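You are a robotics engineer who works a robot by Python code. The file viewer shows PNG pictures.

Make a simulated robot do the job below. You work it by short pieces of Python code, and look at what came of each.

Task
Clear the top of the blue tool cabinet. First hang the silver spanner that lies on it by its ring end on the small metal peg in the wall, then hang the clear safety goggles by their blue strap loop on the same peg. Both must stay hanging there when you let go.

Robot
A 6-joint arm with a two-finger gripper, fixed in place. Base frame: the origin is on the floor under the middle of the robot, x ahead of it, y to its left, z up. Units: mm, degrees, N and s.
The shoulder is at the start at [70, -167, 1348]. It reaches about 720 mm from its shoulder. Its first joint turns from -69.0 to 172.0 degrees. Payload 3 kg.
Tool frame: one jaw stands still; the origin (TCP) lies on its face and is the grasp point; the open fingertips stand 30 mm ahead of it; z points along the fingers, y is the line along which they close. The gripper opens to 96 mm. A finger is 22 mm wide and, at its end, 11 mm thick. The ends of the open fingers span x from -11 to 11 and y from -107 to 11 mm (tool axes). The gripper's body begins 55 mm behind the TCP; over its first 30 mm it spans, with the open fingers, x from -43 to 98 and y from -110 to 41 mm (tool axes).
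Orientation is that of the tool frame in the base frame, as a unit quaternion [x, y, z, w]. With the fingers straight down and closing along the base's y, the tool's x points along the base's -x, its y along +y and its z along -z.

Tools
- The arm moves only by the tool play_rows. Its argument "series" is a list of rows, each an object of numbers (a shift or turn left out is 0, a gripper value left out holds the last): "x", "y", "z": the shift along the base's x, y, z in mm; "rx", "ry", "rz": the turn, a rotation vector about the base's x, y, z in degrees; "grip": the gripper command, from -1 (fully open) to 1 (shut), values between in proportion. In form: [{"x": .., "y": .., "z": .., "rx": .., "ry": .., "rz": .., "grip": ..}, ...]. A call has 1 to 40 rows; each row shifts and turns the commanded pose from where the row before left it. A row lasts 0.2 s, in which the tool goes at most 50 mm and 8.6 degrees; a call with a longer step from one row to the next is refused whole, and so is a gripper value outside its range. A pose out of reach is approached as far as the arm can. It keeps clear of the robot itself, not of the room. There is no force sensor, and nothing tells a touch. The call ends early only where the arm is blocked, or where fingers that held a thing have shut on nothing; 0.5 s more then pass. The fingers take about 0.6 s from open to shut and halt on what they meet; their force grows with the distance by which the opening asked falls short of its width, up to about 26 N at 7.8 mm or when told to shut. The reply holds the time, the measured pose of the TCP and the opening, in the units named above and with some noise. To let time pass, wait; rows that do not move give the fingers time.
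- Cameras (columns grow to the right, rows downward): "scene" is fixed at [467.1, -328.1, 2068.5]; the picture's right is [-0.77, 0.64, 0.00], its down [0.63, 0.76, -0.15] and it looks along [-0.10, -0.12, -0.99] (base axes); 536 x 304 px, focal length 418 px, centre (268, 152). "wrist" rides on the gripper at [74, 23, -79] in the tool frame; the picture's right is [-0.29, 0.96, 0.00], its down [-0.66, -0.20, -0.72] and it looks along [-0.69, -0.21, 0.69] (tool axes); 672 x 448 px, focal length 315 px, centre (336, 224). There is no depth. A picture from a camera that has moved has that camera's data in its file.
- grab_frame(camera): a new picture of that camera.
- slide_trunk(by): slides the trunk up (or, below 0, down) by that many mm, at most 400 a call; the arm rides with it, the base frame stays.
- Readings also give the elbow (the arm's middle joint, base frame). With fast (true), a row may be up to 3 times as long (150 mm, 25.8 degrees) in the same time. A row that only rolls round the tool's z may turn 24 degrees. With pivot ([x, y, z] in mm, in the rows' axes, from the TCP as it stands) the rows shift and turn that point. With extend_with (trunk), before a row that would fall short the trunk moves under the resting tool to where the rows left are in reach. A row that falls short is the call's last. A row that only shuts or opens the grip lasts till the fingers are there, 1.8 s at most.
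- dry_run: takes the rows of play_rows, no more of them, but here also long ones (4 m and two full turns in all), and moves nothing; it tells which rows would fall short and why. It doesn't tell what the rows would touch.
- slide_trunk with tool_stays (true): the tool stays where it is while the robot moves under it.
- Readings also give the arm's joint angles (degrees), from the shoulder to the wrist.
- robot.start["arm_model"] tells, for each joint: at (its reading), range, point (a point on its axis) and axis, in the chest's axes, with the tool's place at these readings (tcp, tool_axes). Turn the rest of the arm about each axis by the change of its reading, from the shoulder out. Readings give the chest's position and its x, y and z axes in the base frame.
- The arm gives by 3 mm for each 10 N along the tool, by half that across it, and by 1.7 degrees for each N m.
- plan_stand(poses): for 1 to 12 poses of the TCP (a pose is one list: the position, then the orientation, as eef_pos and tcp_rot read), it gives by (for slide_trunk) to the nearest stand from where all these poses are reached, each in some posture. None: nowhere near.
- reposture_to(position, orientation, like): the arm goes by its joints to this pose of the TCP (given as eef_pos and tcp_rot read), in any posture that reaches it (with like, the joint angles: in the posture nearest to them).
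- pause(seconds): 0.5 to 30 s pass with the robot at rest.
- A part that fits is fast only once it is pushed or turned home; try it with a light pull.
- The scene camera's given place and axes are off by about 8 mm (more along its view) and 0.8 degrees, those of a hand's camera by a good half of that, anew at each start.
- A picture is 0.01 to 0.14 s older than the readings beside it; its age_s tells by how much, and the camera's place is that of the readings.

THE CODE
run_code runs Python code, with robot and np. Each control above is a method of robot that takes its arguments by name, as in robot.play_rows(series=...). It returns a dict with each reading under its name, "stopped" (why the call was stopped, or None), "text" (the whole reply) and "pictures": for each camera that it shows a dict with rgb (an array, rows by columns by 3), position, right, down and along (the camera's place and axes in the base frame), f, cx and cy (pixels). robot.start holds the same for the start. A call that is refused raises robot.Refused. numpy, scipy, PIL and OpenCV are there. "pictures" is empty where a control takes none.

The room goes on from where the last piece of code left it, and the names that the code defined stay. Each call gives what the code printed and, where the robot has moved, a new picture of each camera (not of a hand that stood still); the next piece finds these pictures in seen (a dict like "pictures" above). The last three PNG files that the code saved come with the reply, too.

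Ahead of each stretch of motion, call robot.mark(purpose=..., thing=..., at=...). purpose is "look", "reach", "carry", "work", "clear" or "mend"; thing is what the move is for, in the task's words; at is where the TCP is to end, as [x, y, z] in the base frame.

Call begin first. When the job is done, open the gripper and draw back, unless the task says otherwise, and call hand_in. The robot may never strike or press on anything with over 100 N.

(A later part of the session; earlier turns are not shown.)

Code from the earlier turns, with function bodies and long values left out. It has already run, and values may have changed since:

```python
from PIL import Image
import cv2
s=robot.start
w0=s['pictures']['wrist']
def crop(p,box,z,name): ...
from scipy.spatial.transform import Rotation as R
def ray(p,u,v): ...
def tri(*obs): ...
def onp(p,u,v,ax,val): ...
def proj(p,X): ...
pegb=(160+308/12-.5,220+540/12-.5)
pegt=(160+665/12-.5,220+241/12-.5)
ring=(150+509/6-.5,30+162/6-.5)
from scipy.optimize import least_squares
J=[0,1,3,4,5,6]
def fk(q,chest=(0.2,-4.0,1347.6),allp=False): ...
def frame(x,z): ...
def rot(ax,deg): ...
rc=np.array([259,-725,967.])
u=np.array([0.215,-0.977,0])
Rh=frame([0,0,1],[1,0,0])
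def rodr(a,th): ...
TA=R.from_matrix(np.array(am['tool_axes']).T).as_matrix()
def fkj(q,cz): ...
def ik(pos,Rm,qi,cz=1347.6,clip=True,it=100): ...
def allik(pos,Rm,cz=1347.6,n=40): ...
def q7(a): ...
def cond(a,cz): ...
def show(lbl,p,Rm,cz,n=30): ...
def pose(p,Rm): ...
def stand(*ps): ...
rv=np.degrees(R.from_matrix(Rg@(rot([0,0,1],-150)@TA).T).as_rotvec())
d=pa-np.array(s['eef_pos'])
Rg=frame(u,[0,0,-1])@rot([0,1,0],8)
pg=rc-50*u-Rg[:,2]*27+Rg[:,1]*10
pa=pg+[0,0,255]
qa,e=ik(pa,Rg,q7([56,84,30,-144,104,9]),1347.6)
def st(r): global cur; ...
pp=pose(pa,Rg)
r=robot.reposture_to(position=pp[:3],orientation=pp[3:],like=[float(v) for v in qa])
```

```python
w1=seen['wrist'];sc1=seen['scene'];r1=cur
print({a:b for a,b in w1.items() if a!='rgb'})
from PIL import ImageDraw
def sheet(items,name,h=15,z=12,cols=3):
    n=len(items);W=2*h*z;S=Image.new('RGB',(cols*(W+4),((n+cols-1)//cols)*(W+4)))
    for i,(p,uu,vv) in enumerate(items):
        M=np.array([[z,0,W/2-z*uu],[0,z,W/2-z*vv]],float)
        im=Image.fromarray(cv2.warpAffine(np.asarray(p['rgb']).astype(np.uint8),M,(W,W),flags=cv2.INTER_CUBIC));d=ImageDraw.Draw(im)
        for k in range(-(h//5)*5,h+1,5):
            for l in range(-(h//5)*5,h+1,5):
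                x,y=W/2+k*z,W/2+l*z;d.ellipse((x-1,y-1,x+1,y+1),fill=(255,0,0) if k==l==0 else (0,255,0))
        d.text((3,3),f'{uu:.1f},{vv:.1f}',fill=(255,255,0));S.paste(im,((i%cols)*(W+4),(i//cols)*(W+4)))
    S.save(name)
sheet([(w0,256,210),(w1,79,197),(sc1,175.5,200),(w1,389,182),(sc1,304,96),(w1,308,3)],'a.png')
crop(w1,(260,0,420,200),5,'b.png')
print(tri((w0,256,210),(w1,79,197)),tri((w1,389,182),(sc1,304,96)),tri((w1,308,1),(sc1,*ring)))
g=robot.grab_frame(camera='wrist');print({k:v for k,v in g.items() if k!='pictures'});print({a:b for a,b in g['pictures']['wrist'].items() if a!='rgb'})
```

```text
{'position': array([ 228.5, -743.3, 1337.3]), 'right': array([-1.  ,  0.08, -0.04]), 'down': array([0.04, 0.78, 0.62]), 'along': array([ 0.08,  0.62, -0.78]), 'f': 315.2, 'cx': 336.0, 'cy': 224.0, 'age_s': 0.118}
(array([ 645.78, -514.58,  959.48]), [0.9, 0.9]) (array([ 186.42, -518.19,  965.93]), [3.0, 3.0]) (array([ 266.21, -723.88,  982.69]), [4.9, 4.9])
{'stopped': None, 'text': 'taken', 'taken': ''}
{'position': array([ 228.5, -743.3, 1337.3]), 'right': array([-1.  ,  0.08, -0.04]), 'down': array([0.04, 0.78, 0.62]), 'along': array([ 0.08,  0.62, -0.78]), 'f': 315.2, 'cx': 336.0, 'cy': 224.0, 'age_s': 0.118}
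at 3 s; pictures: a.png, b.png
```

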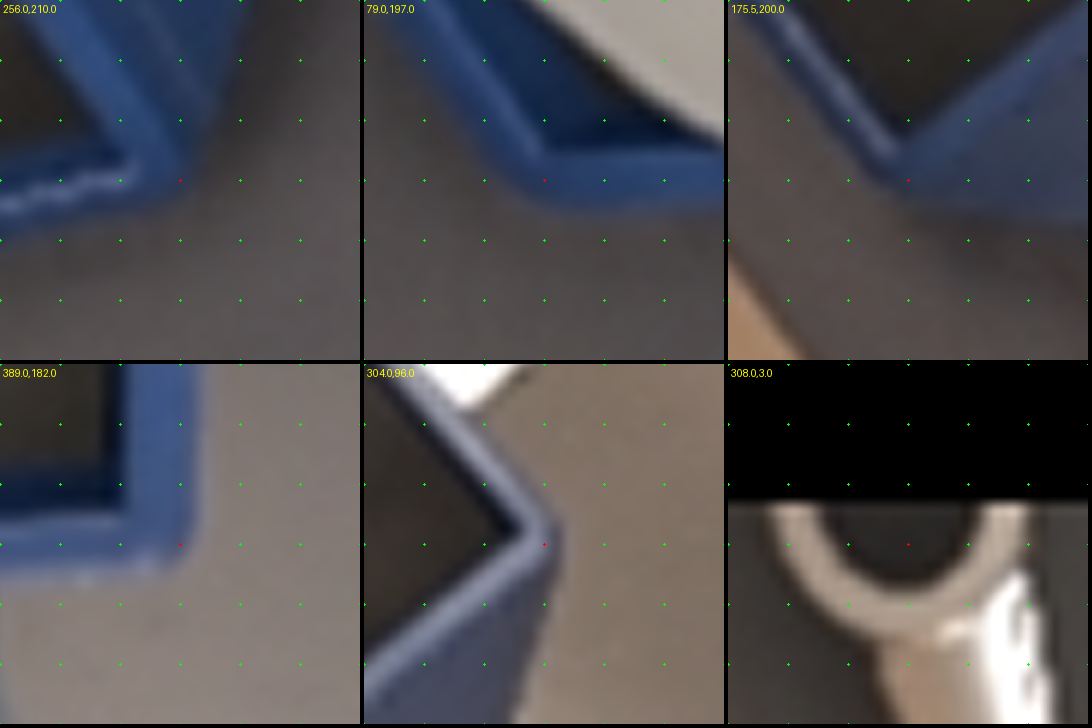

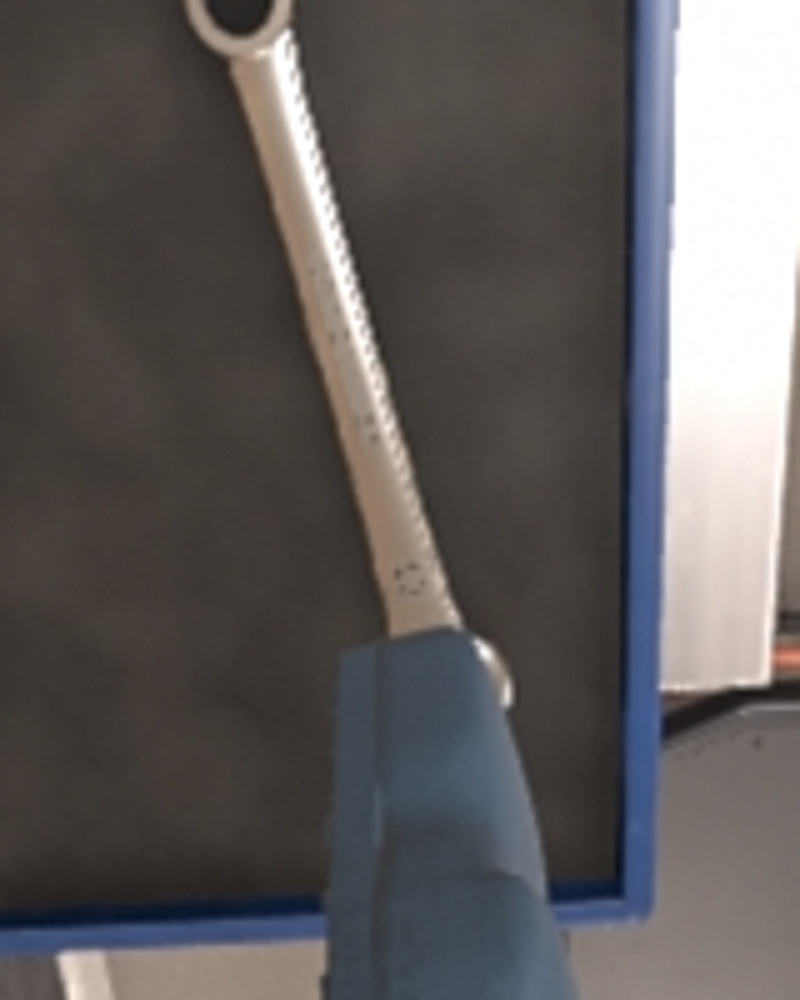

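```python
r=robot.slide_trunk(by=-190);st(r)
```

```text
{'stopped': None, 't': 6.3, 'eef_pos': [238.5, -676.7, 1060.4], 'tcp_rot': [0.778, -0.624, 0.054, 0.043], 'gripper_width': 96.0, 'joint angles': [58.7, 84.8, 0.0, 30.5, -147.2, 105.0, 8.1], 'chest position': [0.0, -3.1, 1157.4]}
at 6 s; pictures: scene, wrist
```

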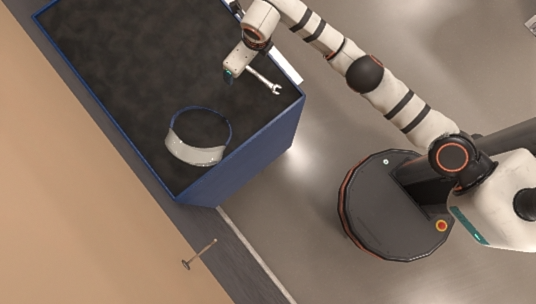

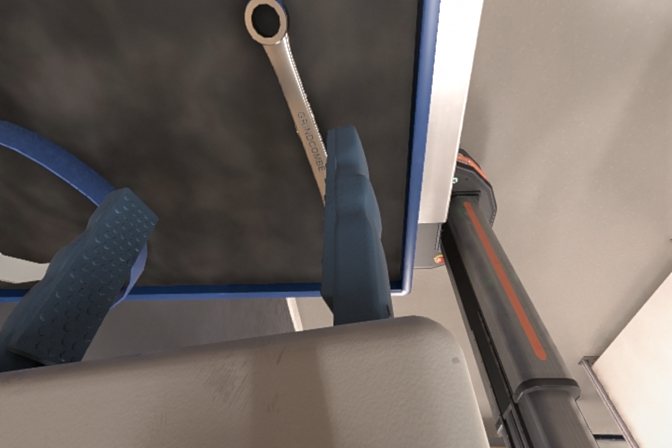

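```python
def avg(cam,n=6):
    ps=[robot.grab_frame(camera=cam)['pictures'][cam] for i in range(n)]
    p=dict(ps[-1]);p['rgb']=np.mean([np.asarray(a['rgb'],float) for a in ps],0).round().astype(np.uint8);return p
w2=avg('wrist');sc2=avg('scene');r2=cur
print(np.abs(w2['rgb'].astype(float)-seen['wrist']['rgb']).mean())
with np.printoptions(precision=4): print({a:b for a,b in w2.items() if a!='rgb'})
sheet([(w2,402,289),(w2,328,130),(w2,353,127),(w2,126,188),(w2,158,218),(w2,447,222)],'a.png')
crop(w2,(220,0,380,210),5,'b.png')
def tcp(r): return np.array(r['eef_pos']),R.from_quat(r['tcp_rot']).as_matrix()
for w,rr in ((w0,s),(w1,r1),(w2,r2)):
    p,Rm=tcp(rr)
    with np.printoptions(precision=4): print(Rm.T@(w['position']-p),Rm.T@w['right'],Rm.T@w['down'],Rm.T@w['along'])
p,Rm=tcp(r2)
for X in [(11,0,30),(-11,0,30),(11,11,30),(11,-96,30),(-11,-96,30),(11,-107,30)]: print(X,proj(w2,p+Rm@X))
```

```text
6.07784376771542
{'position': array([ 230.3, -742.7, 1147.6]), 'right': array([-0.9961,  0.0782, -0.0409]), 'down': array([0.0359, 0.7826, 0.6215]), 'along': array([ 0.0806,  0.6177, -0.7823]), 'f': 315.2, 'cx': 336.0, 'cy': 224.0, 'age_s': 0.135}
[ 72.6571  21.6025 -78.5571] [-0.2959  0.9552  0.    ] [-0.66   -0.2046 -0.7229] [-0.6906 -0.214   0.6909]
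[ 73.2656  25.4195 -79.3792] [-0.2957  0.9553 -0.0002] [-0.6604 -0.2046 -0.7225] [-0.6903 -0.2135  0.6913]
[ 74.0631  22.2908 -77.7487] [-0.2954  0.9554 -0.0003] [-0.6633 -0.2052 -0.7196] [-0.6877 -0.2124  0.6943]
(11, 0, 30) [329.08 144.16]
(-11, 0, 30) [344.68 186.23]
(11, 11, 30) [356.42 136.71]
(11, -96, 30) [128.33 198.86]
(-11, -96, 30) [161.09 230.29]
(11, -107, 30) [108.92 204.15]
at 6 s; pictures: a.png, b.png
```

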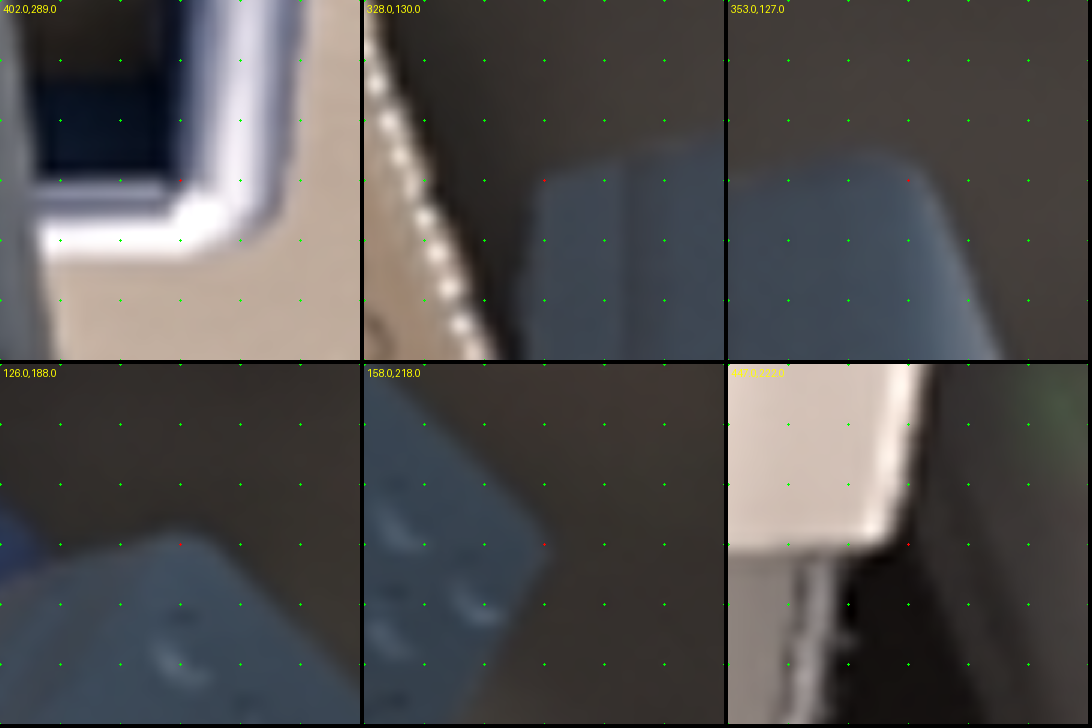

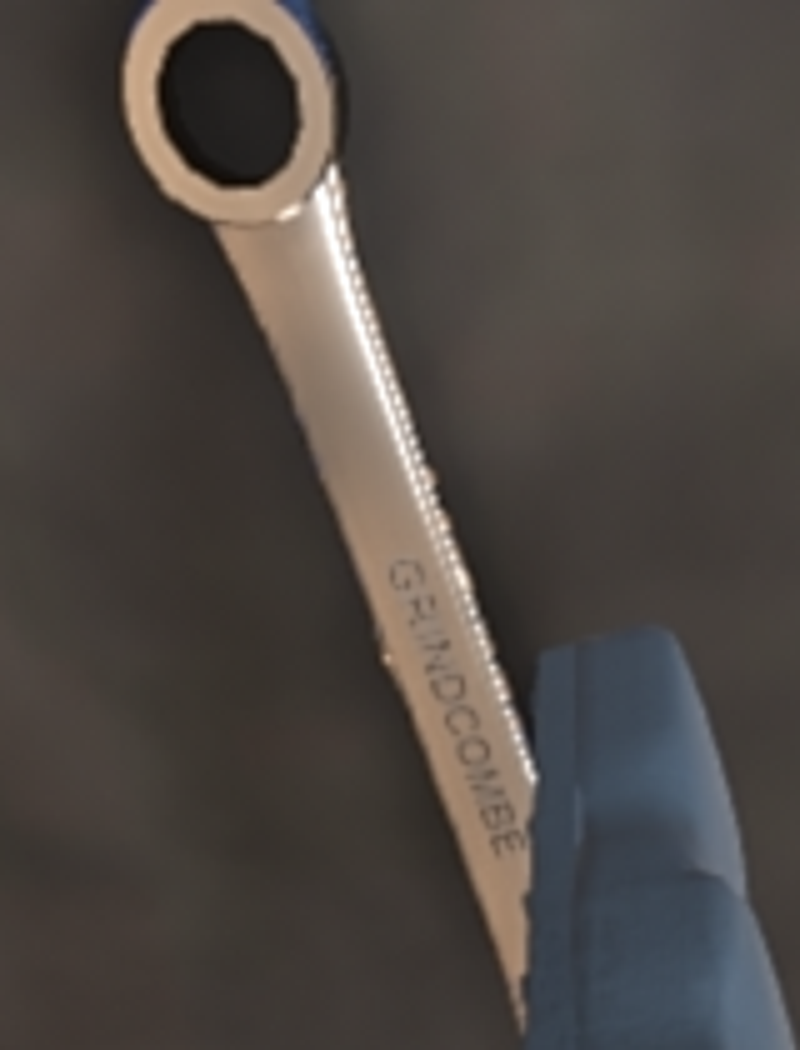

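```python
with np.printoptions(precision=4): print({a:b for a,b in seen['wrist'].items() if a!='rgb'})
def ortho(p,z,x0=170,x1=660,y0=-1000,y1=-500,res=1.0):
    xs=np.arange(x0,x1,res);ys=np.arange(y0,y1,res);X,Y=np.meshgrid(xs,ys)
    Pw=np.c_[X.ravel(),Y.ravel(),np.full(X.size,z)]
    uv=proj(p,Pw).astype(np.float32);uv[(Pw-p['position'])@p['along']<1]=-10
    return cv2.remap(np.asarray(p['rgb']).astype(np.float32),uv[:,0].reshape(X.shape),uv[:,1].reshape(X.shape),cv2.INTER_LINEAR)
O=[ortho(p,950) for p in (w0,w1,w2,sc1)]
Image.fromarray(np.clip(np.r_[np.hstack(O[:2]),np.hstack(O[2:])]*3.0-40,0,255).astype(np.uint8)).save('a.png')
```

```text
{'position': array([ 230.3, -742.7, 1147.6]), 'right': array([-0.9961,  0.0782, -0.0409]), 'down': array([0.0359, 0.7826, 0.6215]), 'along': array([ 0.0806,  0.6177, -0.7823]), 'f': 315.2, 'cx': 336.0, 'cy': 224.0, 'age_s': 0.135}
at 6 s; pictures: a.png
```

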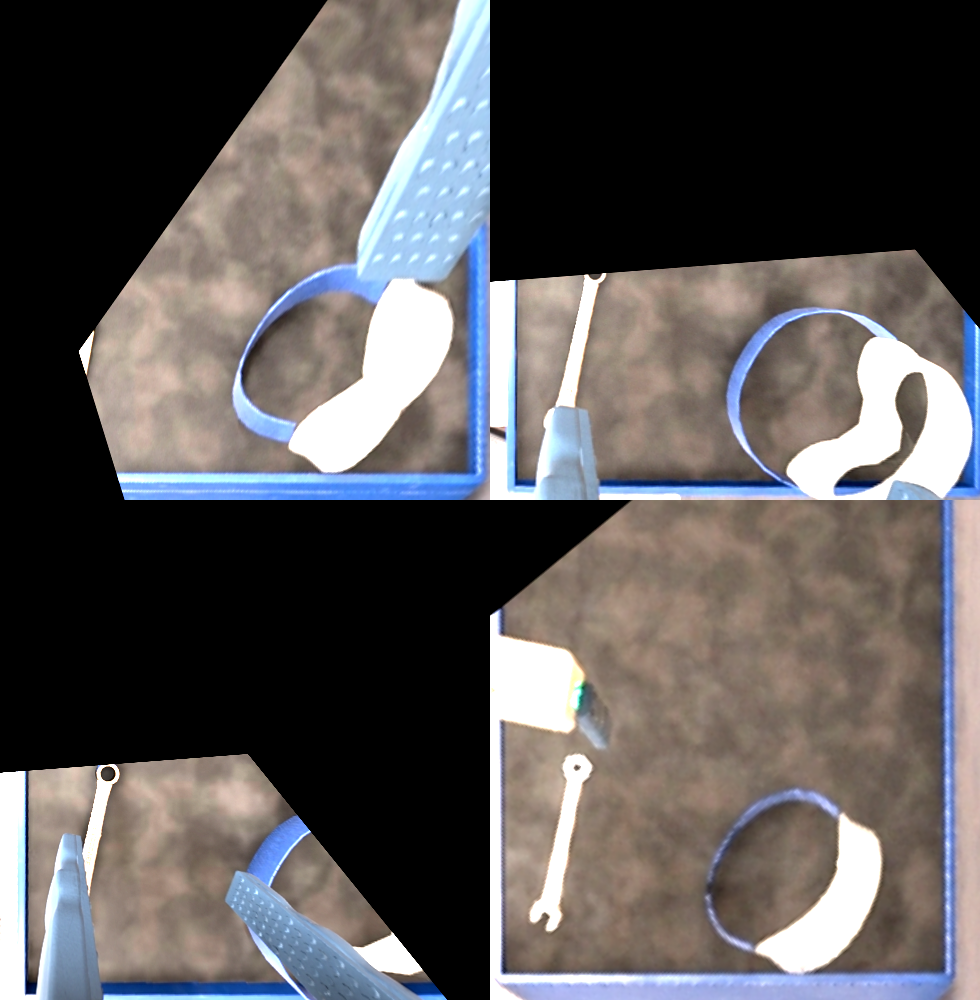

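```python
def prep(o):
    g=o.mean(2);m=(g>22)&(g<92)&(o[...,2]<o[...,0]+1)
    m=cv2.erode(m.astype(np.uint8),np.ones((9,9)))>0
    L=np.log(o+1);mf=m.astype(np.float32)[...,None]
    bl=lambda a,sg:cv2.GaussianBlur(a*mf,(0,0),sg)/(cv2.GaussianBlur(mf,(0,0),sg)[...,None]+1e-5)
    H=bl(L,1.5)-bl(L,10)
    F=np.dstack([H.mean(2),2*(H[...,0]-H[...,1])])*mf
    return F.astype(np.float32),m
def match(pa_,pb_,z,S=26,h=22,step=22,thr=0.75):
    Fa,ma=prep(ortho(pa_,z));Fb,mb=prep(ortho(pb_,z));Fb=np.pad(Fb,((S,S),(S,S),(0,0)));mb=np.pad(mb,S);out=[]
    for y in range(h,500-h,step):
        for x in range(h,490-h,step):
            if ma[y-h:y+h,x-h:x+h].mean()<0.92: continue
            C=cv2.matchTemplate(Fb[y-h:y+h+2*S,x-h:x+h+2*S],Fa[y-h:y+h,x-h:x+h],cv2.TM_CCORR_NORMED)
            _,mx,_,(i,j)=cv2.minMaxLoc(C)
            if mx<thr or not(0<i<2*S and 0<j<2*S) or mb[y-h+j:y+h+j,x-h+i:x+h+i].mean()<0.92: continue
            dx=i-S+0.5*(C[j,i-1]-C[j,i+1])/(C[j,i-1]-2*mx+C[j,i+1]);dy=j-S+0.5*(C[j-1,i]-C[j+1,i])/(C[j-1,i]-2*mx+C[j+1,i])
            A=np.array([170+x,-1000+y,z],float);out.append((proj(pa_,A),proj(pb_,A+[dx,dy,0]),dx,dy,mx))
    if out:
        D=np.array([o[2:4] for o in out]);md=np.median(D,0);out=[o for o,d in zip(out,D) if np.linalg.norm(d-md)<9];print(len(out),md)
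    return out
V={'w0':w0,'w1':w1,'w2':w2,'sc':sc1};RD={'w0':s,'w1':r1,'w2':r2}
MT={}
for a,b in [('w0','w1'),('w0','w2'),('w1','w2'),('sc','w0'),('sc','w1'),('sc','w2')]:
    print(a,b);MT[a,b]=match(V[a],V[b],950)
```

```text
w0 w1
35 [2.96 1.39]
w0 w2
33 [6.13 3.07]
w1 w2
31 [3.22 1.63]
sc w0
25 [16.14  1.  ]
sc w1
sc w2
at 6 s; pictures: none, as the robot has not moved
```

```python
MT['sc','w1']=match(V['sc'],V['w1'],950,S=32,thr=0.65)
def axes(p): return R.from_matrix(np.c_[p['right'],p['down'],p['along']]).as_matrix()
CR=R.from_matrix(np.c_[[-0.2957,0.9553,0],[-0.6604,-0.2046,-0.7225],[-0.6903,-0.2137,0.6912]]).as_matrix();CP=np.array([73.7,22.8,-78.8])
def mk(p,pos,A):
    o=dict(p);o.update(position=pos,right=A[:,0],down=A[:,1],along=A[:,2],cx=p['cx']-.5,cy=p['cy']-.5);return o
def toolpose(p,rd):
    Rt=axes(p)@CR.T;pt=p['position']-Rt@CP
    if rd is not None:
        p2,R2=tcp(rd);pt=(pt+p2)/2;Rt=R.from_matrix([Rt,R2]).mean().as_matrix()
    return pt,Rt
rv2=lambda v:R.from_rotvec(np.radians(v)).as_matrix()
def wcam(p,pt,Rt,c): return mk(p,pt+Rt@(CP+c[:3]),Rt@rv2(c[3:6])@CR)
FING=[((11,0,30),(327.5,130)),((11,-96,30),(127,186.3)),((-11,-96,30),(159.2,218.2))]
PTS={'c_wall':{'w0':(252.6,209.3),'w1':(79,194.8),'sc':(174.8,197.7)},'c_front':{'w1':(384.6,179.5),'w2':(401.5,289.3),'sc':(302.3,95)},
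     'ring':{'w2':(265.6,20.0),'sc':ring}}
def BA(verbose=True):
    wn=[k for k in V if k!='sc'];TP={k:toolpose(V[k],RD.get(k)) for k in wn};pn=list(PTS)
    def cams(x):
        C={'sc':mk(V['sc'],V['sc']['position']+x[6:9],rv2(x[9:12])@axes(V['sc']))};T={}
        for i,k in enumerate(wn):
            d=x[13+6*i:19+6*i];T[k]=(TP[k][0]+d[:3],rv2(d[3:])@TP[k][1]);C[k]=wcam(V[k],*T[k],x[:6])
        return C,T
    n0=13+6*len(wn)
    def f(x):
        C,T=cams(x);res=[x[:3]/3,x[3:6]/0.35,x[6:9]/[7,7,12],x[9:12]/0.6,(x[13:n0].reshape(-1,6)/[.7,.7,.7,.1,.1,.1]).ravel()]
        for (a,b),ms in MT.items():
            if not ms: continue
            ua=np.array([m[0] for m in ms]);ub=np.array([m[1] for m in ms]);W=[]
            for c,uu in((C[a],ua),(C[b],ub)):
                d=c['along']+np.outer((uu[:,0]-c['cx'])/c['f'],c['right'])+np.outer((uu[:,1]-c['cy'])/c['f'],c['down'])
                W.append(c['position'][:2]+d[:,:2]*((x[12]-c['position'][2])/d[:,2:]))
            res.append(((W[0]-W[1])/(2.0 if 'sc' in(a,b) else 0.8)).ravel())
        c=wcam(w0,np.zeros(3),np.eye(3),x[:6])
        for X,uv in FING: res.append((proj(c,X)-uv)/1.2)
        for i,k in enumerate(pn):
            for v,uv in PTS[k].items(): res.append((proj(C[v],x[n0+3*i:n0+3*i+3])-uv)/0.6)
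        return np.concatenate(res)
    x0=np.r_[np.zeros(12),950,np.zeros(6*len(wn)),np.concatenate([tri(*[(V[v],*uv) for v,uv in PTS[k].items()])[0] for k in pn])]
    o=least_squares(f,x0,loss='soft_l1',f_scale=1.5);x=o.x;sd=np.sqrt(np.diag(np.linalg.inv(o.jac.T@o.jac)));C,T=cams(x)
    X={k:x[n0+3*i:n0+3*i+3] for i,k in enumerate(pn)}
    if verbose:
        print('rms',np.sqrt(np.mean(o.fun**2)),'wrist',x[:6],sd[:6],'\nscene',x[6:12],'mat',x[12],sd[12])
        for i,k in enumerate(wn): print(k,x[13+6*i:19+6*i],T[k][0])
        for i,k in enumerate(pn): print(k,X[k],sd[n0+3*i:n0+3*i+3],{v:proj(C[v],X[k])-uv for v,uv in PTS[k].items()})
        c=wcam(w0,np.zeros(3),np.eye(3),x[:6]);print('fing',[proj(c,a)-b for a,b in FING])
    return x,C,T,X
xb,C,T,X=BA()
```

```text
14 [15.98  2.97]
rms 0.501562372885153 wrist [-3.25 -0.82 -2.21  0.17  0.11 -0.06] [0.59 0.59 0.8  0.1  0.11 0.16] 
scene [ 4.67  0.49  9.64  0.17 -0.41  0.45] mat 959.5803683342754 1.0344413512366886
w0 [ 0.02 -0.05  0.18 -0.03  0.02  0.  ] [ 356.66 -262.37 1326.38]
w1 [-0.11  0.4  -0.53  0.01  0.02 -0.01] [ 238.45 -677.63 1248.02]
w2 [ 0.05 -0.35  0.28 -0.02  0.    0.01] [ 238.82 -677.42 1060.04]
c_wall [ 639.35 -516.97  967.91] [1.47 1.19 1.7 ] {'w0': array([-0.16, -0.1 ]), 'w1': array([-0.01,  0.04]), 'sc': array([-0.06,  0.21])}
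c_front [ 197.17 -520.01  968.37] [0.92 1.47 1.67] {'w1': array([-0.25,  0.03]), 'w2': array([ 0.08, -0.03]), 'sc': array([ 0.21, -0.16])}
ring [ 273.83 -724.31  968.17] [1.04 0.82 3.29] {'w2': array([-0., -0.]), 'sc': array([0.01, 0.  ])}
fing [array([-0.01, -0.02]), array([-0.35, -0.22]), array([0.36, 0.46])]
at 6 s; pictures: none, as the robot has not moved
```

```python
for k in ('w1','w2'):
    o=ortho(C[k],965,230,300,-745,-600,0.25).mean(2);E=[]
    for y in range(-705,-610,8):
        row=o[int((y+745)*4)];i=np.where(row>88)[0]
        if len(i):E.append((y,230+i[0]/4,230+i[-1]/4))
    E=np.array(E);print(k,np.c_[E,E[:,2]-E[:,1]]);g=E[E[:,0]<-635];print(np.polyfit(g[:,0]+675,(g[:,1]+g[:,2])/2,1))
o=ortho(C['w2'],967.5,235,305,-745,-620,0.125);Image.fromarray(o.astype(np.uint8)).save('a.png')
print(onp(C['w2'],265.6,20,2,967.5))
```

```text
w1 [[-705.    262.75  276.     13.25]
 [-697.    261.    274.     13.  ]
 [-689.    259.25  272.25   13.  ]
 [-681.    257.75  270.5    12.75]
 [-673.    255.75  268.75   13.  ]
 [-665.    254.    267.5    13.5 ]
 [-657.    252.25  265.5    13.25]
 [-649.    250.75  263.75   13.  ]
 [-641.    248.75  262.5    13.75]
 [-633.    246.5   260.5    14.  ]
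 [-625.    245.25  259.     13.75]
 [-617.    242.75  257.5    14.75]]
[ -0.21 262.82]
w2 [[-705.    263.25  276.     12.75]
 [-697.    261.5   273.5    12.  ]
 [-689.    260.    271.75   11.75]
 [-681.    257.75  270.25   12.5 ]
 [-673.    256.25  268.5    12.25]
 [-665.    232.    267.75   35.75]
 [-657.    230.    265.25   35.25]
 [-649.    230.    263.75   33.75]
 [-641.    230.    262.     32.  ]
 [-633.    253.25  260.5     7.25]
 [-625.    254.5   258.75    4.25]
 [-617.    230.    257.5    27.5 ]]
[ -0.43 258.61]
[ 273.99 -724.26  967.5 ]
at 6 s; pictures: a.png
```

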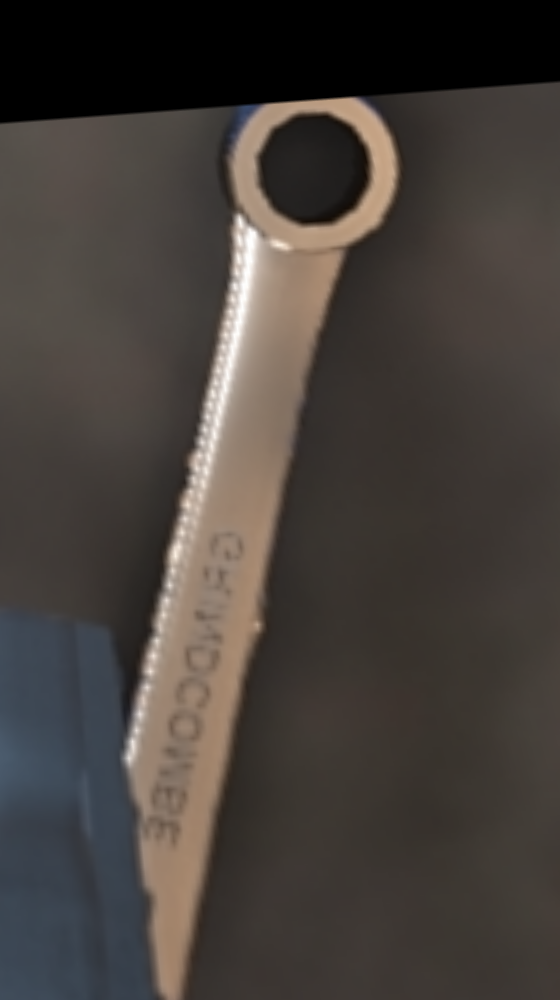

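```python
u=np.array([0.213,-0.977,0]);u/=np.linalg.norm(u)
gc=np.array([264.2,-680.3,0])
def gpose(t):
    Rg=frame(u,[0,0,-1])@rot([0,1,0],t);tip=gc+Rg[:,1]*7.8;tip[2]=959.9+11*np.sin(np.radians(t));return tip-30*Rg[:,2],Rg
for t in (7,8,9,10):
    pg,Rg=gpose(t)
    for dz,cz in ((25,1157),(25,1125),(25,1110),(0,1125),(0,1100),(0,1085)):
        q,e=ik(pg+[0,0,dz],Rg,np.array(cur['joint angles']),cz);print(t,dz,cz,pg,q[J].round(),round(e,1),cond(q[J],cz))
def rows(p0,R0,p1,R1,n=None,grip=None,ease=True,vmax=40,wmax=7):
    d=np.array(p1)-p0;rv=np.degrees(R.from_matrix(R1@R0.T).as_rotvec())
    k=1.5 if ease else 1
    if n is None:n=max(1,int(np.ceil(k*max(np.linalg.norm(d)/vmax,np.linalg.norm(rv)/wmax))))
    a=np.linspace(0,1,n+1);w=np.diff(3*a*a-2*a**3 if ease else a);out=[]
    for f in w:
        o=dict(zip(('x','y','z','rx','ry','rz'),[float(v) for v in np.r_[d,rv]*f]))
        if grip is not None:o['grip']=grip
        out.append(o)
    return out
print(fkj(np.array(cur['joint angles']),cur['chest position'][2])[0],T['w2'][0])
pg,Rg=gpose(9)
print(robot.dry_run(series=rows(*T['w2'],pg+[0,0,20],Rg,5)+rows(pg+[0,0,20],Rg,pg,Rg,4))['text'])
```

```text
7 25 1157 [ 255.8  -678.39  991.02] [  61.   80.   23. -151.   98.    7.] 0.0 12
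7 25 1125 [ 255.8  -678.39  991.02] [  79.   78.   22. -164.  103.    4.] 31.8 13
7 25 1110 [ 255.8  -678.39  991.02] [  85.   77.   23. -164.  105.    3.] 69.4 14
7 0 1125 [ 255.8  -678.39  991.02] [  65.   80.   23. -155.   99.    7.] 0.0 12
7 0 1100 [ 255.8  -678.39  991.02] [  79.   78.   22. -164.  103.    4.] 31.8 13
7 0 1085 [ 255.8  -678.39  991.02] [  85.   77.   23. -164.  105.    3.] 69.4 14
8 25 1157 [ 255.69 -677.88  991.14] [  52.   82.   26. -142.   97.   10.] 0.0 13
8 25 1125 [ 255.69 -677.88  991.14] [  72.   79.   25. -161.  103.    6.] 0.0 14
8 25 1110 [ 255.69 -677.88  991.14] [  80.   78.   25. -164.  105.    4.] 37.3 15
8 0 1125 [ 255.69 -677.88  991.14] [  56.   81.   26. -146.   99.    9.] 0.0 13
8 0 1100 [ 255.69 -677.88  991.14] [  72.   79.   25. -161.  103.    6.] 0.0 14
8 0 1085 [ 255.69 -677.88  991.14] [  80.   78.   25. -164.  105.    4.] 37.3 15
9 25 1157 [ 255.58 -677.38  991.25] [  43.   84.   28. -133.   96.   12.] 0.0 11
9 25 1125 [ 255.58 -677.38  991.25] [  64.   81.   28. -154.  102.    8.] 0.0 15
9 25 1110 [ 255.58 -677.38  991.25] [  74.   79.   28. -163.  105.    6.] 0.0 16
9 0 1125 [ 255.58 -677.38  991.25] [  47.   84.   28. -137.   97.   11.] 0.0 12
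9 0 1100 [ 255.58 -677.38  991.25] [  64.   81.   28. -154.  102.    8.] 0.0 15
9 0 1085 [ 255.58 -677.38  991.25] [  74.   79.   28. -163.  105.    6.] 0.0 16
10 25 1157 [ 255.47 -676.87  991.35] [  31.   87.   30. -122.   93.   15.] 0.0 8
10 25 1125 [ 255.47 -676.87  991.35] [  56.   83.   30. -146.  101.   10.] 0.0 14
10 25 1110 [ 255.47 -676.87  991.35] [  67.   81.   30. -156.  104.    8.] 0.0 16
10 0 1125 [ 255.47 -676.87  991.35] [  37.   86.   30. -127.   95.   14.] 0.0 9
10 0 1100 [ 255.47 -676.87  991.35] [  56.   83.   30. -146.  101.   10.] 0.0 14
10 0 1085 [ 255.47 -676.87  991.35] [  67.   81.   30. -156.  104.    8.] 0.0 16
[ 238.29 -674.86 1062.6 ] [ 238.82 -677.42 1060.04]
every row is in reach
at 6 s; pictures: scene, wrist
```

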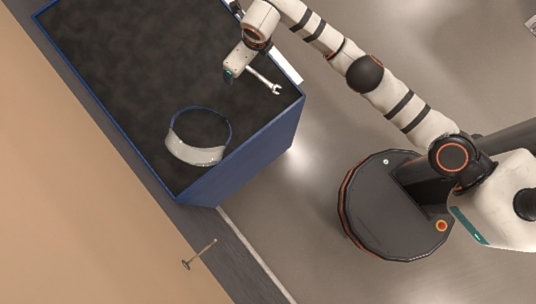

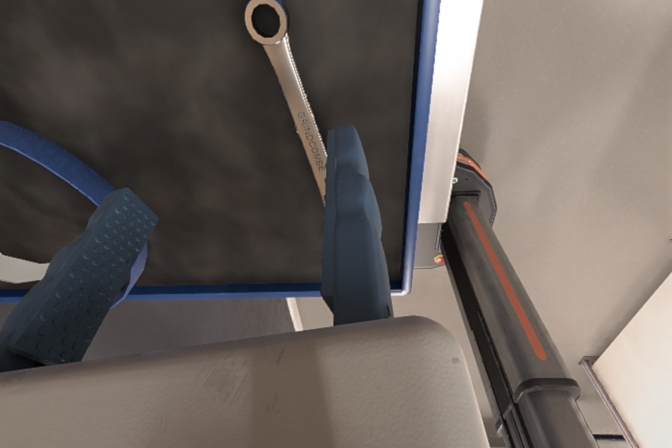

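```python
pg,Rg=gpose(7.5)
S1=rows(*T['w2'],pg+[0,0,14],Rg,5,grip=0.42)
d=robot.dry_run(series=S1+rows(pg+[0,0,14],Rg,pg,Rg,3))['text'];print(d)
if d.startswith('every'):
    robot.mark(purpose='reach',thing='silver spanner',at=[float(v) for v in pg])
    r=robot.play_rows(series=S1);st(r);print(r['pictures'].keys(),pg+[0,0,14],R.from_matrix(Rg).as_quat().round(3).tolist())
```

```text
every row is in reach
{'stopped': None, 't': 7.9, 'eef_pos': [255.7, -677.9, 1003.2], 'tcp_rot': [0.775, -0.629, 0.051, 0.039], 'gripper_width': 27.6, 'joint angles': [45.5, 82.7, 0.0, 25.7, -135.8, 95.8, 11.2], 'chest position': [0.2, -3.3, 1157.4]}
dict_keys([]) [ 255.74 -678.14 1005.08] [0.777, -0.626, 0.051, 0.041]
at 8 s; pictures: scene, wrist
```

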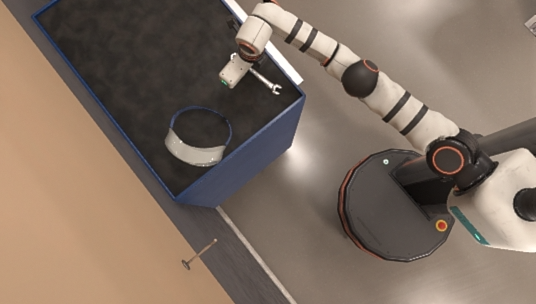

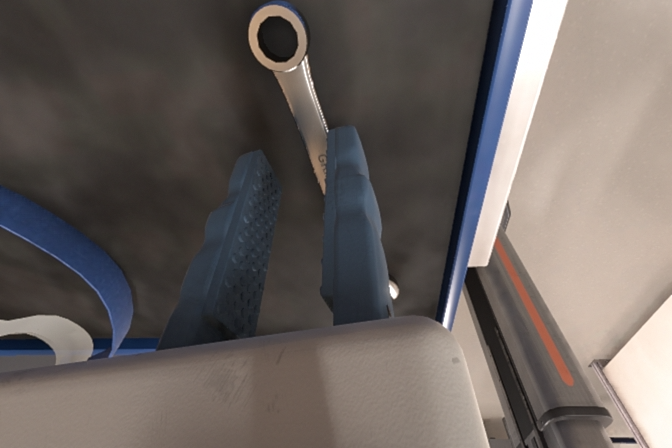

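```python
w3=seen['wrist'];V['w3']=w3;RD['w3']=cur
C['w3']=wcam(w3,*toolpose(w3,cur),xb[:6])
for a in ('w0','w1','w2'): MT[a,'w3']=match(C[a],C['w3'],959.6,S=8,h=18,step=18)
for a,b in (('w0','w1'),('w0','w2'),('w1','w2'),('sc','w0'),('sc','w1')): MT[a,b]=match(C[a],C[b],959.6,S=8)
def ringfit(c,z,c0):
    o=ortho(c,z,c0[0]-15,c0[0]+15,c0[1]-15,c0[1]+15,0.1)[...,0];pts=[]
    for a in np.radians(np.arange(0,360,5)):
        rr=np.arange(40,100,0.5);v=o[(150+rr*np.sin(a)).round().astype(int),(150+rr*np.cos(a)).round().astype(int)]
        i=np.argmax(v>0.7*v.max());pts.append((rr[i]*np.cos(a)/10,rr[i]*np.sin(a)/10))
    pts=np.array(pts);f=least_squares(lambda x:np.linalg.norm(pts-x[:2],axis=1)-x[2],[0,0,7],loss='soft_l1',f_scale=.2).x
    return np.array([c0[0]+f[0],c0[1]+f[1],z]),f[2]
for k in ('w2','w3'):
    c_,r_=ringfit(C[k],967.5,(274,-724));print(k,c_,r_,proj(C[k],c_));PTS['ring'][k]=tuple(proj(C[k],c_))
xb,C,T,X=BA()
pt,Rt=T['w3'];print('ring in tool',Rt.T@(X['ring']-pt));print(toolpose(w3,None)[0],cur['eef_pos'])
Image.fromarray(np.hstack([ortho(C[k],965.5,235,305,-745,-640,0.125) for k in('w2','w3')]).astype(np.uint8)).save('a.png')
print([pt+Rt@np.array(a) for a in [(11,0,30),(-11,0,30)]])
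```

```text
17 [-1.32 -0.57]
15 [-1.34 -0.38]
20 [-1.04 -0.36]
35 [ 0.1  -0.05]
31 [-0.04 -0.08]
31 [ 0.1  -0.02]
28 [-0.07  0.2 ]
3 [-0.36 -0.33]
w2 [ 274.23 -723.91  967.5 ] 7.266897405141515 [265.27  20.88]
w3 [ 273.89 -723.84  967.5 ] 7.22825444905641 [277.25  39.73]
rms 0.5405241367094564 wrist [-3.02 -0.78 -2.49  0.09  0.07 -0.06] [0.58 0.59 0.79 0.1  0.11 0.16] 
scene [ 3.75  0.59  9.43  0.2  -0.42  0.52] mat 958.5497698245987 0.9251520808911353
w0 [ 0.02  0.08  0.11 -0.02  0.03  0.01] [ 356.66 -262.23 1326.31]
w1 [ 0.14  0.41 -0.7   0.02  0.01 -0.01] [ 238.7  -677.62 1247.86]
w2 [ 0.07 -0.31 -0.23 -0.05  0.04  0.04] [ 238.84 -677.39 1059.53]
w3 [-0.27 -0.17  0.86  0.04 -0.03 -0.05] [ 255.56 -678.77 1003.94]
c_wall [ 639.7  -516.64  967.17] [1.46 1.18 1.64] {'w0': array([-0.25, -0.21]), 'w1': array([0.05, 0.13]), 'sc': array([-0.35,  0.26])}
c_front [ 196.82 -519.63  967.89] [0.89 1.48 1.65] {'w1': array([-0.17, -0.04]), 'w2': array([0.04, 0.  ]), 'sc': array([ 0.22, -0.1 ])}
ring [ 273.62 -724.08  968.11] [0.91 0.72 2.92] {'w2': array([0.32, 0.01]), 'sc': array([-0.02, -0.09]), 'w3': array([-0.23,  0.  ])}
fing [array([-0.3 ,  0.03]), array([-0.22, -0.11]), array([0.44, 0.48])]
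ring in tool [43.12 -8.19 41.67]
[ 255.95 -679.29 1002.95] [255.7, -677.9, 1003.2]
[array([ 258.7 , -693.15,  975.58]), array([ 254.22, -671.79,  972.78])]
at 8 s; pictures: a.png
```

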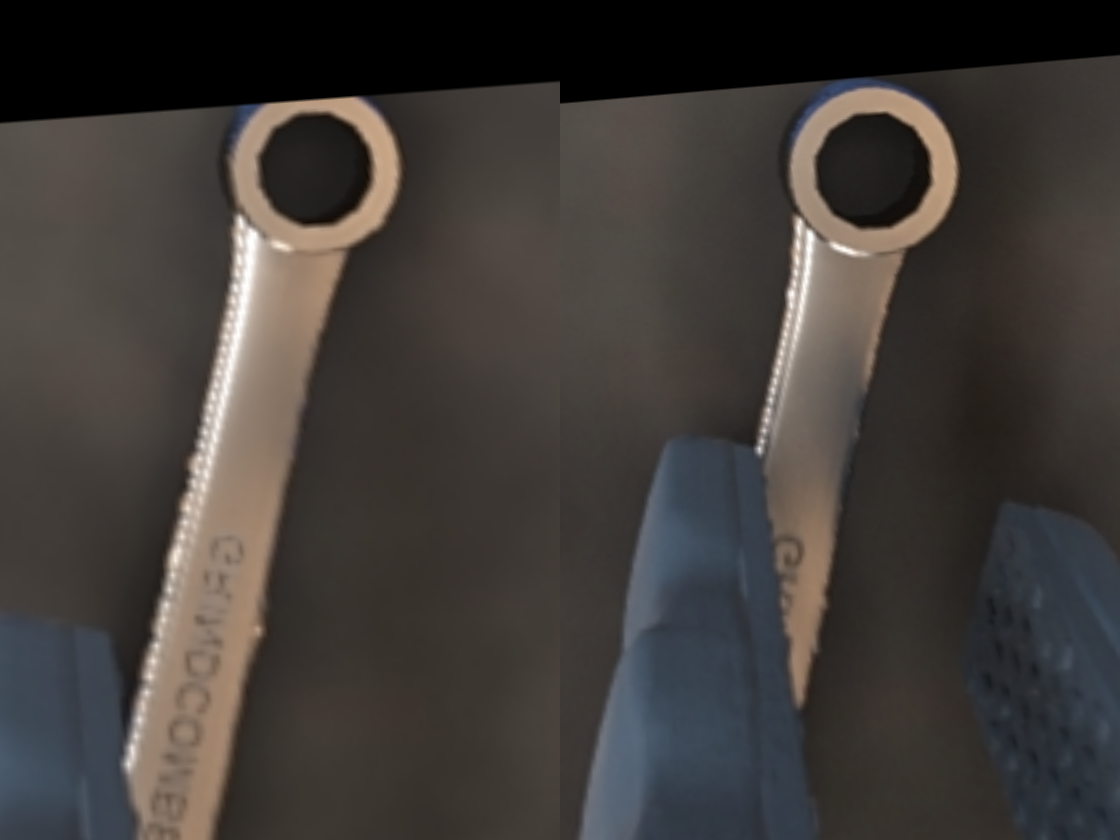

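```python
robot.mark(purpose='reach',thing='silver spanner',at=[255.7,-678.5,989.9])
r=robot.play_rows(series=[dict(z=-6),dict(z=-5.5),dict(z=-2.5),dict(),dict(grip=1),dict(grip=1)]);st(r)
```

```text
{'stopped': None, 't': 9.9, 'eef_pos': [255.6, -677.5, 991.7], 'tcp_rot': [0.775, -0.628, 0.053, 0.041], 'gripper_width': 11.8, 'joint angles': [37.4, 83.5, 0.0, 25.8, -128.1, 93.0, 12.4], 'chest position': [-0.2, -2.9, 1157.4]}
at 10 s; pictures: scene, wrist
```

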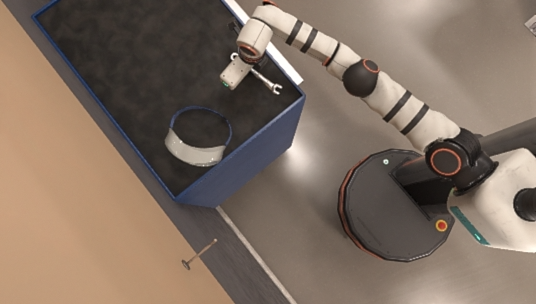

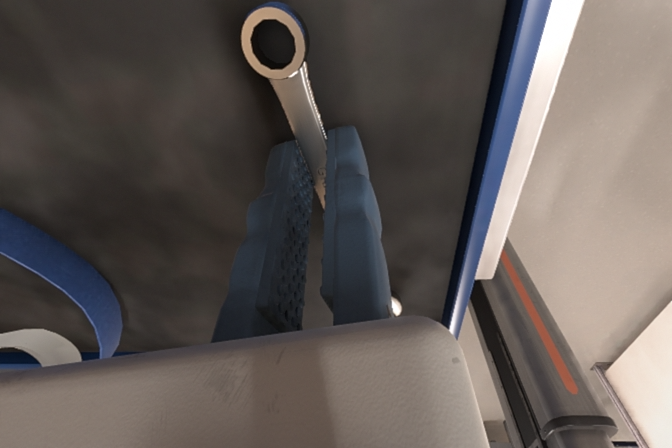

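```python
w4=seen['wrist'];r4=cur
for Xw in (645,650,655,660,665):
    b=onp(C['sc'],*pegb,0,Xw)
    print(Xw,'dado',onp(C['sc'],3,0,0,Xw)[2].round(),onp(C['sc'],233,303,0,Xw)[2].round(),onp(C['w0'],671,219,0,Xw)[2].round(),onp(C['w0'],103,316,0,Xw)[2].round(),'peg',b,onp(C['sc'],*pegt,1,b[1]))
p4,R4=toolpose(w4,r4);print(p4)
def spline(ps,Rs,ts,n):
    from scipy.interpolate import PchipInterpolator
    from scipy.spatial.transform import RotationSpline
    a=np.linspace(0,1,n+1);a=0.45*a+0.55*(3*a*a-2*a**3);tt=ts[0]+a*(ts[-1]-ts[0])
    return PchipInterpolator(ts,np.array(ps,float))(tt),RotationSpline(ts,R.from_matrix(Rs))(tt).as_matrix()
def torows(Ps,Rs):
    return [dict(zip(('x','y','z','rx','ry','rz'),[float(v) for v in np.r_[Ps[i+1]-Ps[i],np.degrees(R.from_matrix(Rs[i+1]@Rs[i].T).as_rotvec())]])) for i in range(len(Ps)-1)]
qn=np.array(cur['joint angles'])
for cz in (1157,1100,1060,1030,1000):
    for p in ([490,-375,1280],[510,-360,1215],[530,-360,1210],[610,-360,1200]):
        q,e=ik(np.array(p,float),Rh,q7([60,60,90,-120,60,0]),cz);print(cz,p,q[J].round(),round(e,1),cond(q[J],cz))
```

```text
645 dado 1158.0 1172.0 1153.0 1150.0 peg [ 645.   -351.88 1306.07] [ 572.3  -351.88 1336.16]
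650 dado 1131.0 1146.0 1150.0 1146.0 peg [ 650.   -352.58 1283.91] [ 575.21 -352.58 1314.87]
655 dado 1105.0 1120.0 1146.0 1142.0 peg [ 655.   -353.28 1261.75] [ 578.12 -353.28 1293.57]
660 dado 1078.0 1094.0 1143.0 1139.0 peg [ 660.   -353.98 1239.59] [ 581.04 -353.98 1272.27]
665 dado 1052.0 1068.0 1139.0 1135.0 peg [ 665.   -354.68 1217.43] [ 583.95 -354.68 1250.98]
[ 256.31 -677.68  990.94]
1157 [490, -375, 1280] [ 24.  99. 101. -98.  24.  19.] 48.3 -14
1157 [510, -360, 1215] [  12.  105.  107. -137.   17.   64.] 21.7 1
1157 [530, -360, 1210] [   9.  106.  106. -145.   16.   73.] 3.5 0
1157 [610, -360, 1200] [  42.   50.   82. -123.   37.   -9.] 0.0 63
1100 [490, -375, 1280] [  49.   79.   95. -105.   50.    6.] 0.0 29
1100 [510, -360, 1215] [  24.   95.  101. -106.   25.   23.] 20.7 -1
1100 [530, -360, 1210] [  35.   77.   98. -113.   38.   12.] 0.0 37
1100 [610, -360, 1200] [  53.   47.   79. -126.   47.  -11.] 0.0 78
1060 [490, -375, 1280] [  68.   64.   89. -116.   67.   -1.] 0.0 61
1060 [510, -360, 1215] [  46.   74.   97. -112.   49.    9.] 0.0 40
1060 [530, -360, 1210] [  50.   66.   94. -117.   52.    5.] 0.0 59
1060 [610, -360, 1200] [  62.   45.   76. -129.   53.  -12.] 0.0 87
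1030 [490, -375, 1280] [  79.   56.   84. -123.   75.   -5.] 0.0 76
1030 [510, -360, 1215] [  59.   65.   93. -117.   60.    4.] 0.0 59
1030 [530, -360, 1210] [  60.   60.   90. -121.   61.    0.] 0.0 71
1030 [610, -360, 1200] [  69.   42.   72. -131.   57.  -14.] 0.0 90
1000 [490, -375, 1280] [  88.   50.   78. -129.   80.   -9.] 0.0 85
1000 [510, -360, 1215] [  69.   58.   89. -122.   68.   -1.] 0.0 73
1000 [530, -360, 1210] [  70.   54.   86. -125.   67.   -3.] 0.0 82
1000 [610, -360, 1200] [  77.   40.   68. -134.   60.  -16.] 0.0 90
at 10 s; pictures: none, as the robot has not moved
```

```python
pA=np.array([495,-375,1345.]);RA=Rh
pl=p4+[4,0,35]
ql,e=ik(pl,R4,qn,1157.4);qA,e2=ik(pA,RA,q7([50,75,95,-110,50,0]),1157.4);print(ql,e,qA,e2,cond(qA[J],1157.4))
spn=np.array([[55,-6,36],[-115,-6,14]])
def jpath(qs,ts,n,cz):
    from scipy.interpolate import CubicSpline
    a=np.linspace(0,1,n+1);a=0.45*a+0.55*(3*a*a-2*a**3);Q=CubicSpline(ts,np.array(qs),bc_type='natural')(a)
    F=[fkj(q,cz) for q in Q];return Q,np.array([f[0] for f in F]),np.array([f[1] for f in F])
qm=(ql+qA)/2+q7([10,-7,0,-3,0,0])
Q,Ps,Rs=jpath([ql,qm,qA],[0,.5,1],22,1157.4)
for q,p,Rm in zip(Q,Ps,Rs): print(p.round(),Rm[:,2],cond(q[J],1157.4),(p+spn@Rm.T).round().tolist())
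S2=torows(Ps,Rs);print(max(np.linalg.norm([a['x'],a['y'],a['z']]) for a in S2),max(np.linalg.norm([a['rx'],a['ry'],a['rz']]) for a in S2))
S1=rows(p4,R4,pl,R4,4)
print(robot.dry_run(series=S1+S2)['text'])
```

```text
[  64.16   79.5     0.     23.76 -154.23   99.4     7.74] 0.0239682778386077 [  55.18   72.21    0.     92.73 -109.56   56.08    3.26] 0.006367268092128038 43
[ 260. -678. 1026.] [ 0.03 -0.13 -0.99] 13 [[279.0, -734.0, 998.0], [243.0, -567.0, 997.0]]
[ 274. -679. 1034.] [ 0.07 -0.16 -0.98] 15 [[295.0, -736.0, 1008.0], [255.0, -569.0, 1000.0]]
[ 292. -679. 1044.] [ 0.12 -0.2  -0.97] 17 [[316.0, -736.0, 1021.0], [270.0, -572.0, 1005.0]]
[ 312. -678. 1057.] [ 0.17 -0.24 -0.96] 20 [[340.0, -735.0, 1038.0], [288.0, -574.0, 1012.0]]
[ 335. -676. 1073.] [ 0.24 -0.28 -0.93] 23 [[366.0, -732.0, 1060.0], [308.0, -575.0, 1022.0]]
[ 358. -671. 1093.] [ 0.32 -0.31 -0.89] 26 [[393.0, -727.0, 1084.0], [331.0, -575.0, 1033.0]]
[ 382. -664. 1115.] [ 0.4  -0.35 -0.85] 30 [[420.0, -718.0, 1113.0], [354.0, -574.0, 1048.0]]
[ 405. -655. 1140.] [ 0.48 -0.38 -0.79] 35 [[446.0, -707.0, 1144.0], [378.0, -571.0, 1065.0]]
[ 427. -643. 1166.] [ 0.57 -0.4  -0.72] 39 [[470.0, -692.0, 1177.0], [401.0, -566.0, 1084.0]]
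[ 446. -628. 1194.] [ 0.64 -0.41 -0.65] 43 [[490.0, -673.0, 1211.0], [422.0, -558.0, 1104.0]]
[ 461. -611. 1221.] [ 0.72 -0.41 -0.56] 47 [[507.0, -653.0, 1245.0], [441.0, -549.0, 1125.0]]
[ 474. -593. 1246.] [ 0.78 -0.4  -0.48] 50 [[519.0, -629.0, 1276.0], [458.0, -537.0, 1145.0]]
[ 483. -573. 1269.] [ 0.83 -0.39 -0.4 ] 53 [[528.0, -605.0, 1304.0], [471.0, -525.0, 1164.0]]
[ 490. -551. 1289.] [ 0.87 -0.36 -0.33] 54 [[535.0, -579.0, 1329.0], [482.0, -510.0, 1180.0]]
[ 494. -529. 1305.] [ 0.91 -0.33 -0.26] 55 [[538.0, -552.0, 1349.0], [491.0, -495.0, 1194.0]]
[ 497. -507. 1318.] [ 0.94 -0.29 -0.2 ] 55 [[540.0, -525.0, 1365.0], [497.0, -478.0, 1206.0]]
[ 499. -484. 1328.] [ 0.96 -0.25 -0.15] 54 [[541.0, -497.0, 1378.0], [502.0, -461.0, 1215.0]]
[ 500. -462. 1335.] [ 0.97 -0.2  -0.1 ] 52 [[540.0, -471.0, 1387.0], [506.0, -443.0, 1221.0]]
[ 500. -440. 1340.] [ 0.99 -0.15 -0.07] 50 [[539.0, -445.0, 1393.0], [508.0, -426.0, 1226.0]]
[ 499. -421. 1343.] [ 0.99 -0.11 -0.04] 48 [[537.0, -422.0, 1397.0], [509.0, -409.0, 1228.0]]
[ 498. -403. 1345.] [ 1.   -0.07 -0.02] 47 [[535.0, -401.0, 1399.0], [510.0, -393.0, 1230.0]]
[ 496. -387. 1345.] [ 1.   -0.03 -0.01] 45 [[533.0, -383.0, 1400.0], [509.0, -380.0, 1230.0]]
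[ 495. -375. 1345.] [ 1.  0. -0.] 43 [[531.0, -369.0, 1400.0], [509.0, -369.0, 1230.0]]
36.22471971086539 6.850426038712718
every row is in reach
at 10 s; pictures: scene, wrist
```

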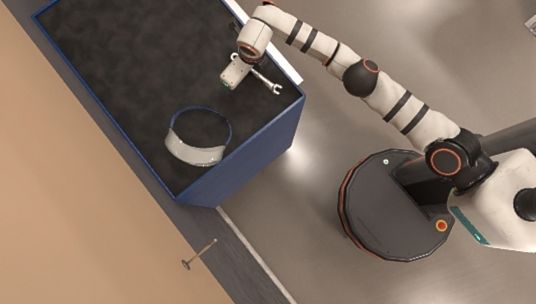

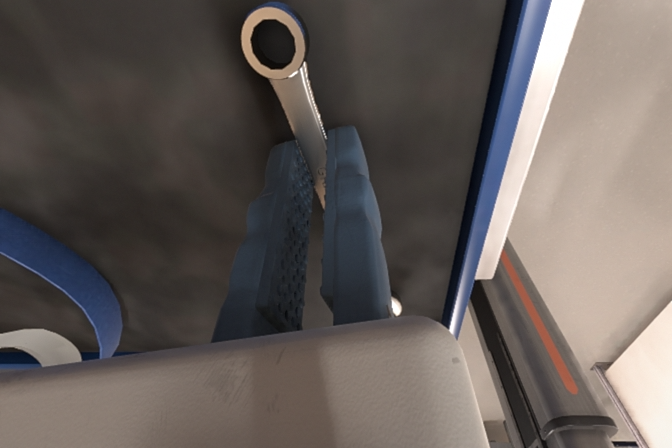

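```python
pA=np.array([497,-450,1345.])
qA,e2=ik(pA,RA,qA,1157.4);print(qA,e2,cond(qA[J],1157.4))
qm=(ql+qA)/2+q7([10,-6,0,-3,0,0])
Q,Ps,Rs=jpath([ql,qm,qA],[0,.5,1],22,1157.4);S2=torows(Ps,Rs)
print([(p+spn@Rm.T)[1].round().tolist() for p,Rm in zip(Ps,Rs)][4:12])
d=robot.dry_run(series=S1+S2)['text'];print(d)
def ringpx(p,box=(225,0,325,100)):
    g=np.asarray(p['rgb']).astype(np.float32).mean(2);t=np.asarray(w4['rgb']).astype(np.float32).mean(2)[12:110,238:322]
    c=cv2.matchTemplate(g[:150,200:360],t,cv2.TM_CCOEFF_NORMED);_,m,_,l=cv2.minMaxLoc(c);return m,l[0]+200-238,l[1]-12
if d.startswith('every'):
    robot.mark(purpose='carry',thing='silver spanner',at=[float(v) for v in pA])
    r=robot.play_rows(series=S1);st(r)
    w5=robot.grab_frame(camera='wrist')['pictures']['wrist'];r5=r;m=ringpx(w5);print(m)
    Image.fromarray(w5['rgb']).save('a.png')
    if r['gripper_width']>9 and m[0]>.7 and abs(m[1])<5 and abs(m[2])<5:
        r=robot.play_rows(series=S2);st(r)
```

```text
[ 55.17  73.86   0.    76.39 -96.33  52.52 -16.43] 2.116022726931698e-05 38
[[302.0, -576.0, 1018.0], [322.0, -577.0, 1029.0], [343.0, -577.0, 1041.0], [365.0, -576.0, 1056.0], [387.0, -573.0, 1072.0], [407.0, -569.0, 1091.0], [426.0, -564.0, 1109.0], [442.0, -557.0, 1128.0]]
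every row is in reach
{'stopped': None, 't': 11.2, 'eef_pos': [260.0, -677.2, 1025.0], 'tcp_rot': [0.776, -0.628, 0.052, 0.04], 'gripper_width': 11.8, 'joint angles': [60.4, 80.5, 0.0, 25.5, -150.3, 99.9, 8.8], 'chest position': [0.3, -3.4, 1157.4]}
(0.9738733768463135, 0, 0)
{'stopped': None, 't': 16.5, 'eef_pos': [495.9, -448.4, 1343.4], 'tcp_rot': [0.709, -0.001, 0.705, 0.002], 'gripper_width': 11.8, 'joint angles': [54.6, 74.8, 0.0, 78.0, -96.7, 52.6, -14.8], 'chest position': [1.7, -3.3, 1158.1]}
at 17 s; pictures: scene, wrist, a.png
```

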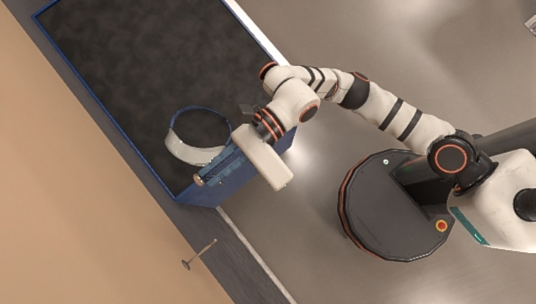

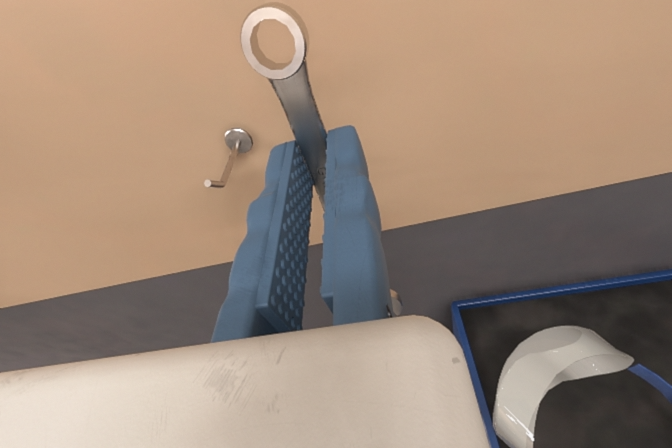

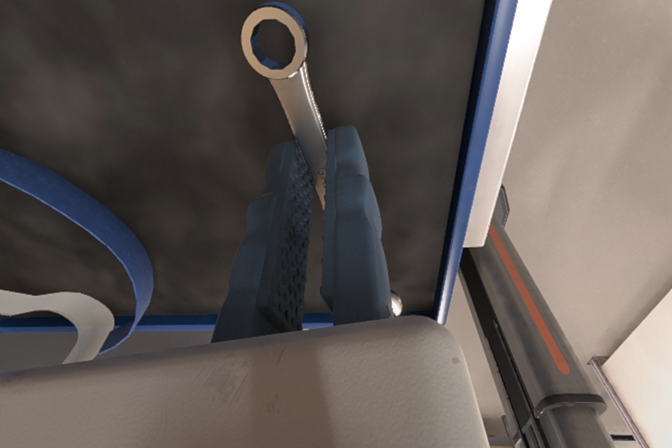

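```python
w6=avg('wrist');r6=cur;sc6=avg('scene')
sheet([(w6,238,141),(w6,215,181),(sc6,212,243),(sc6,186,264),(w6,456,304),(w6,273,42)],'a.png')
crop(w6,(190,115,270,200),12,'b.png')
print(ringpx(w6))
```

```text
(0.20368051528930664, 38, 17)
at 17 s; pictures: a.png, b.png
```

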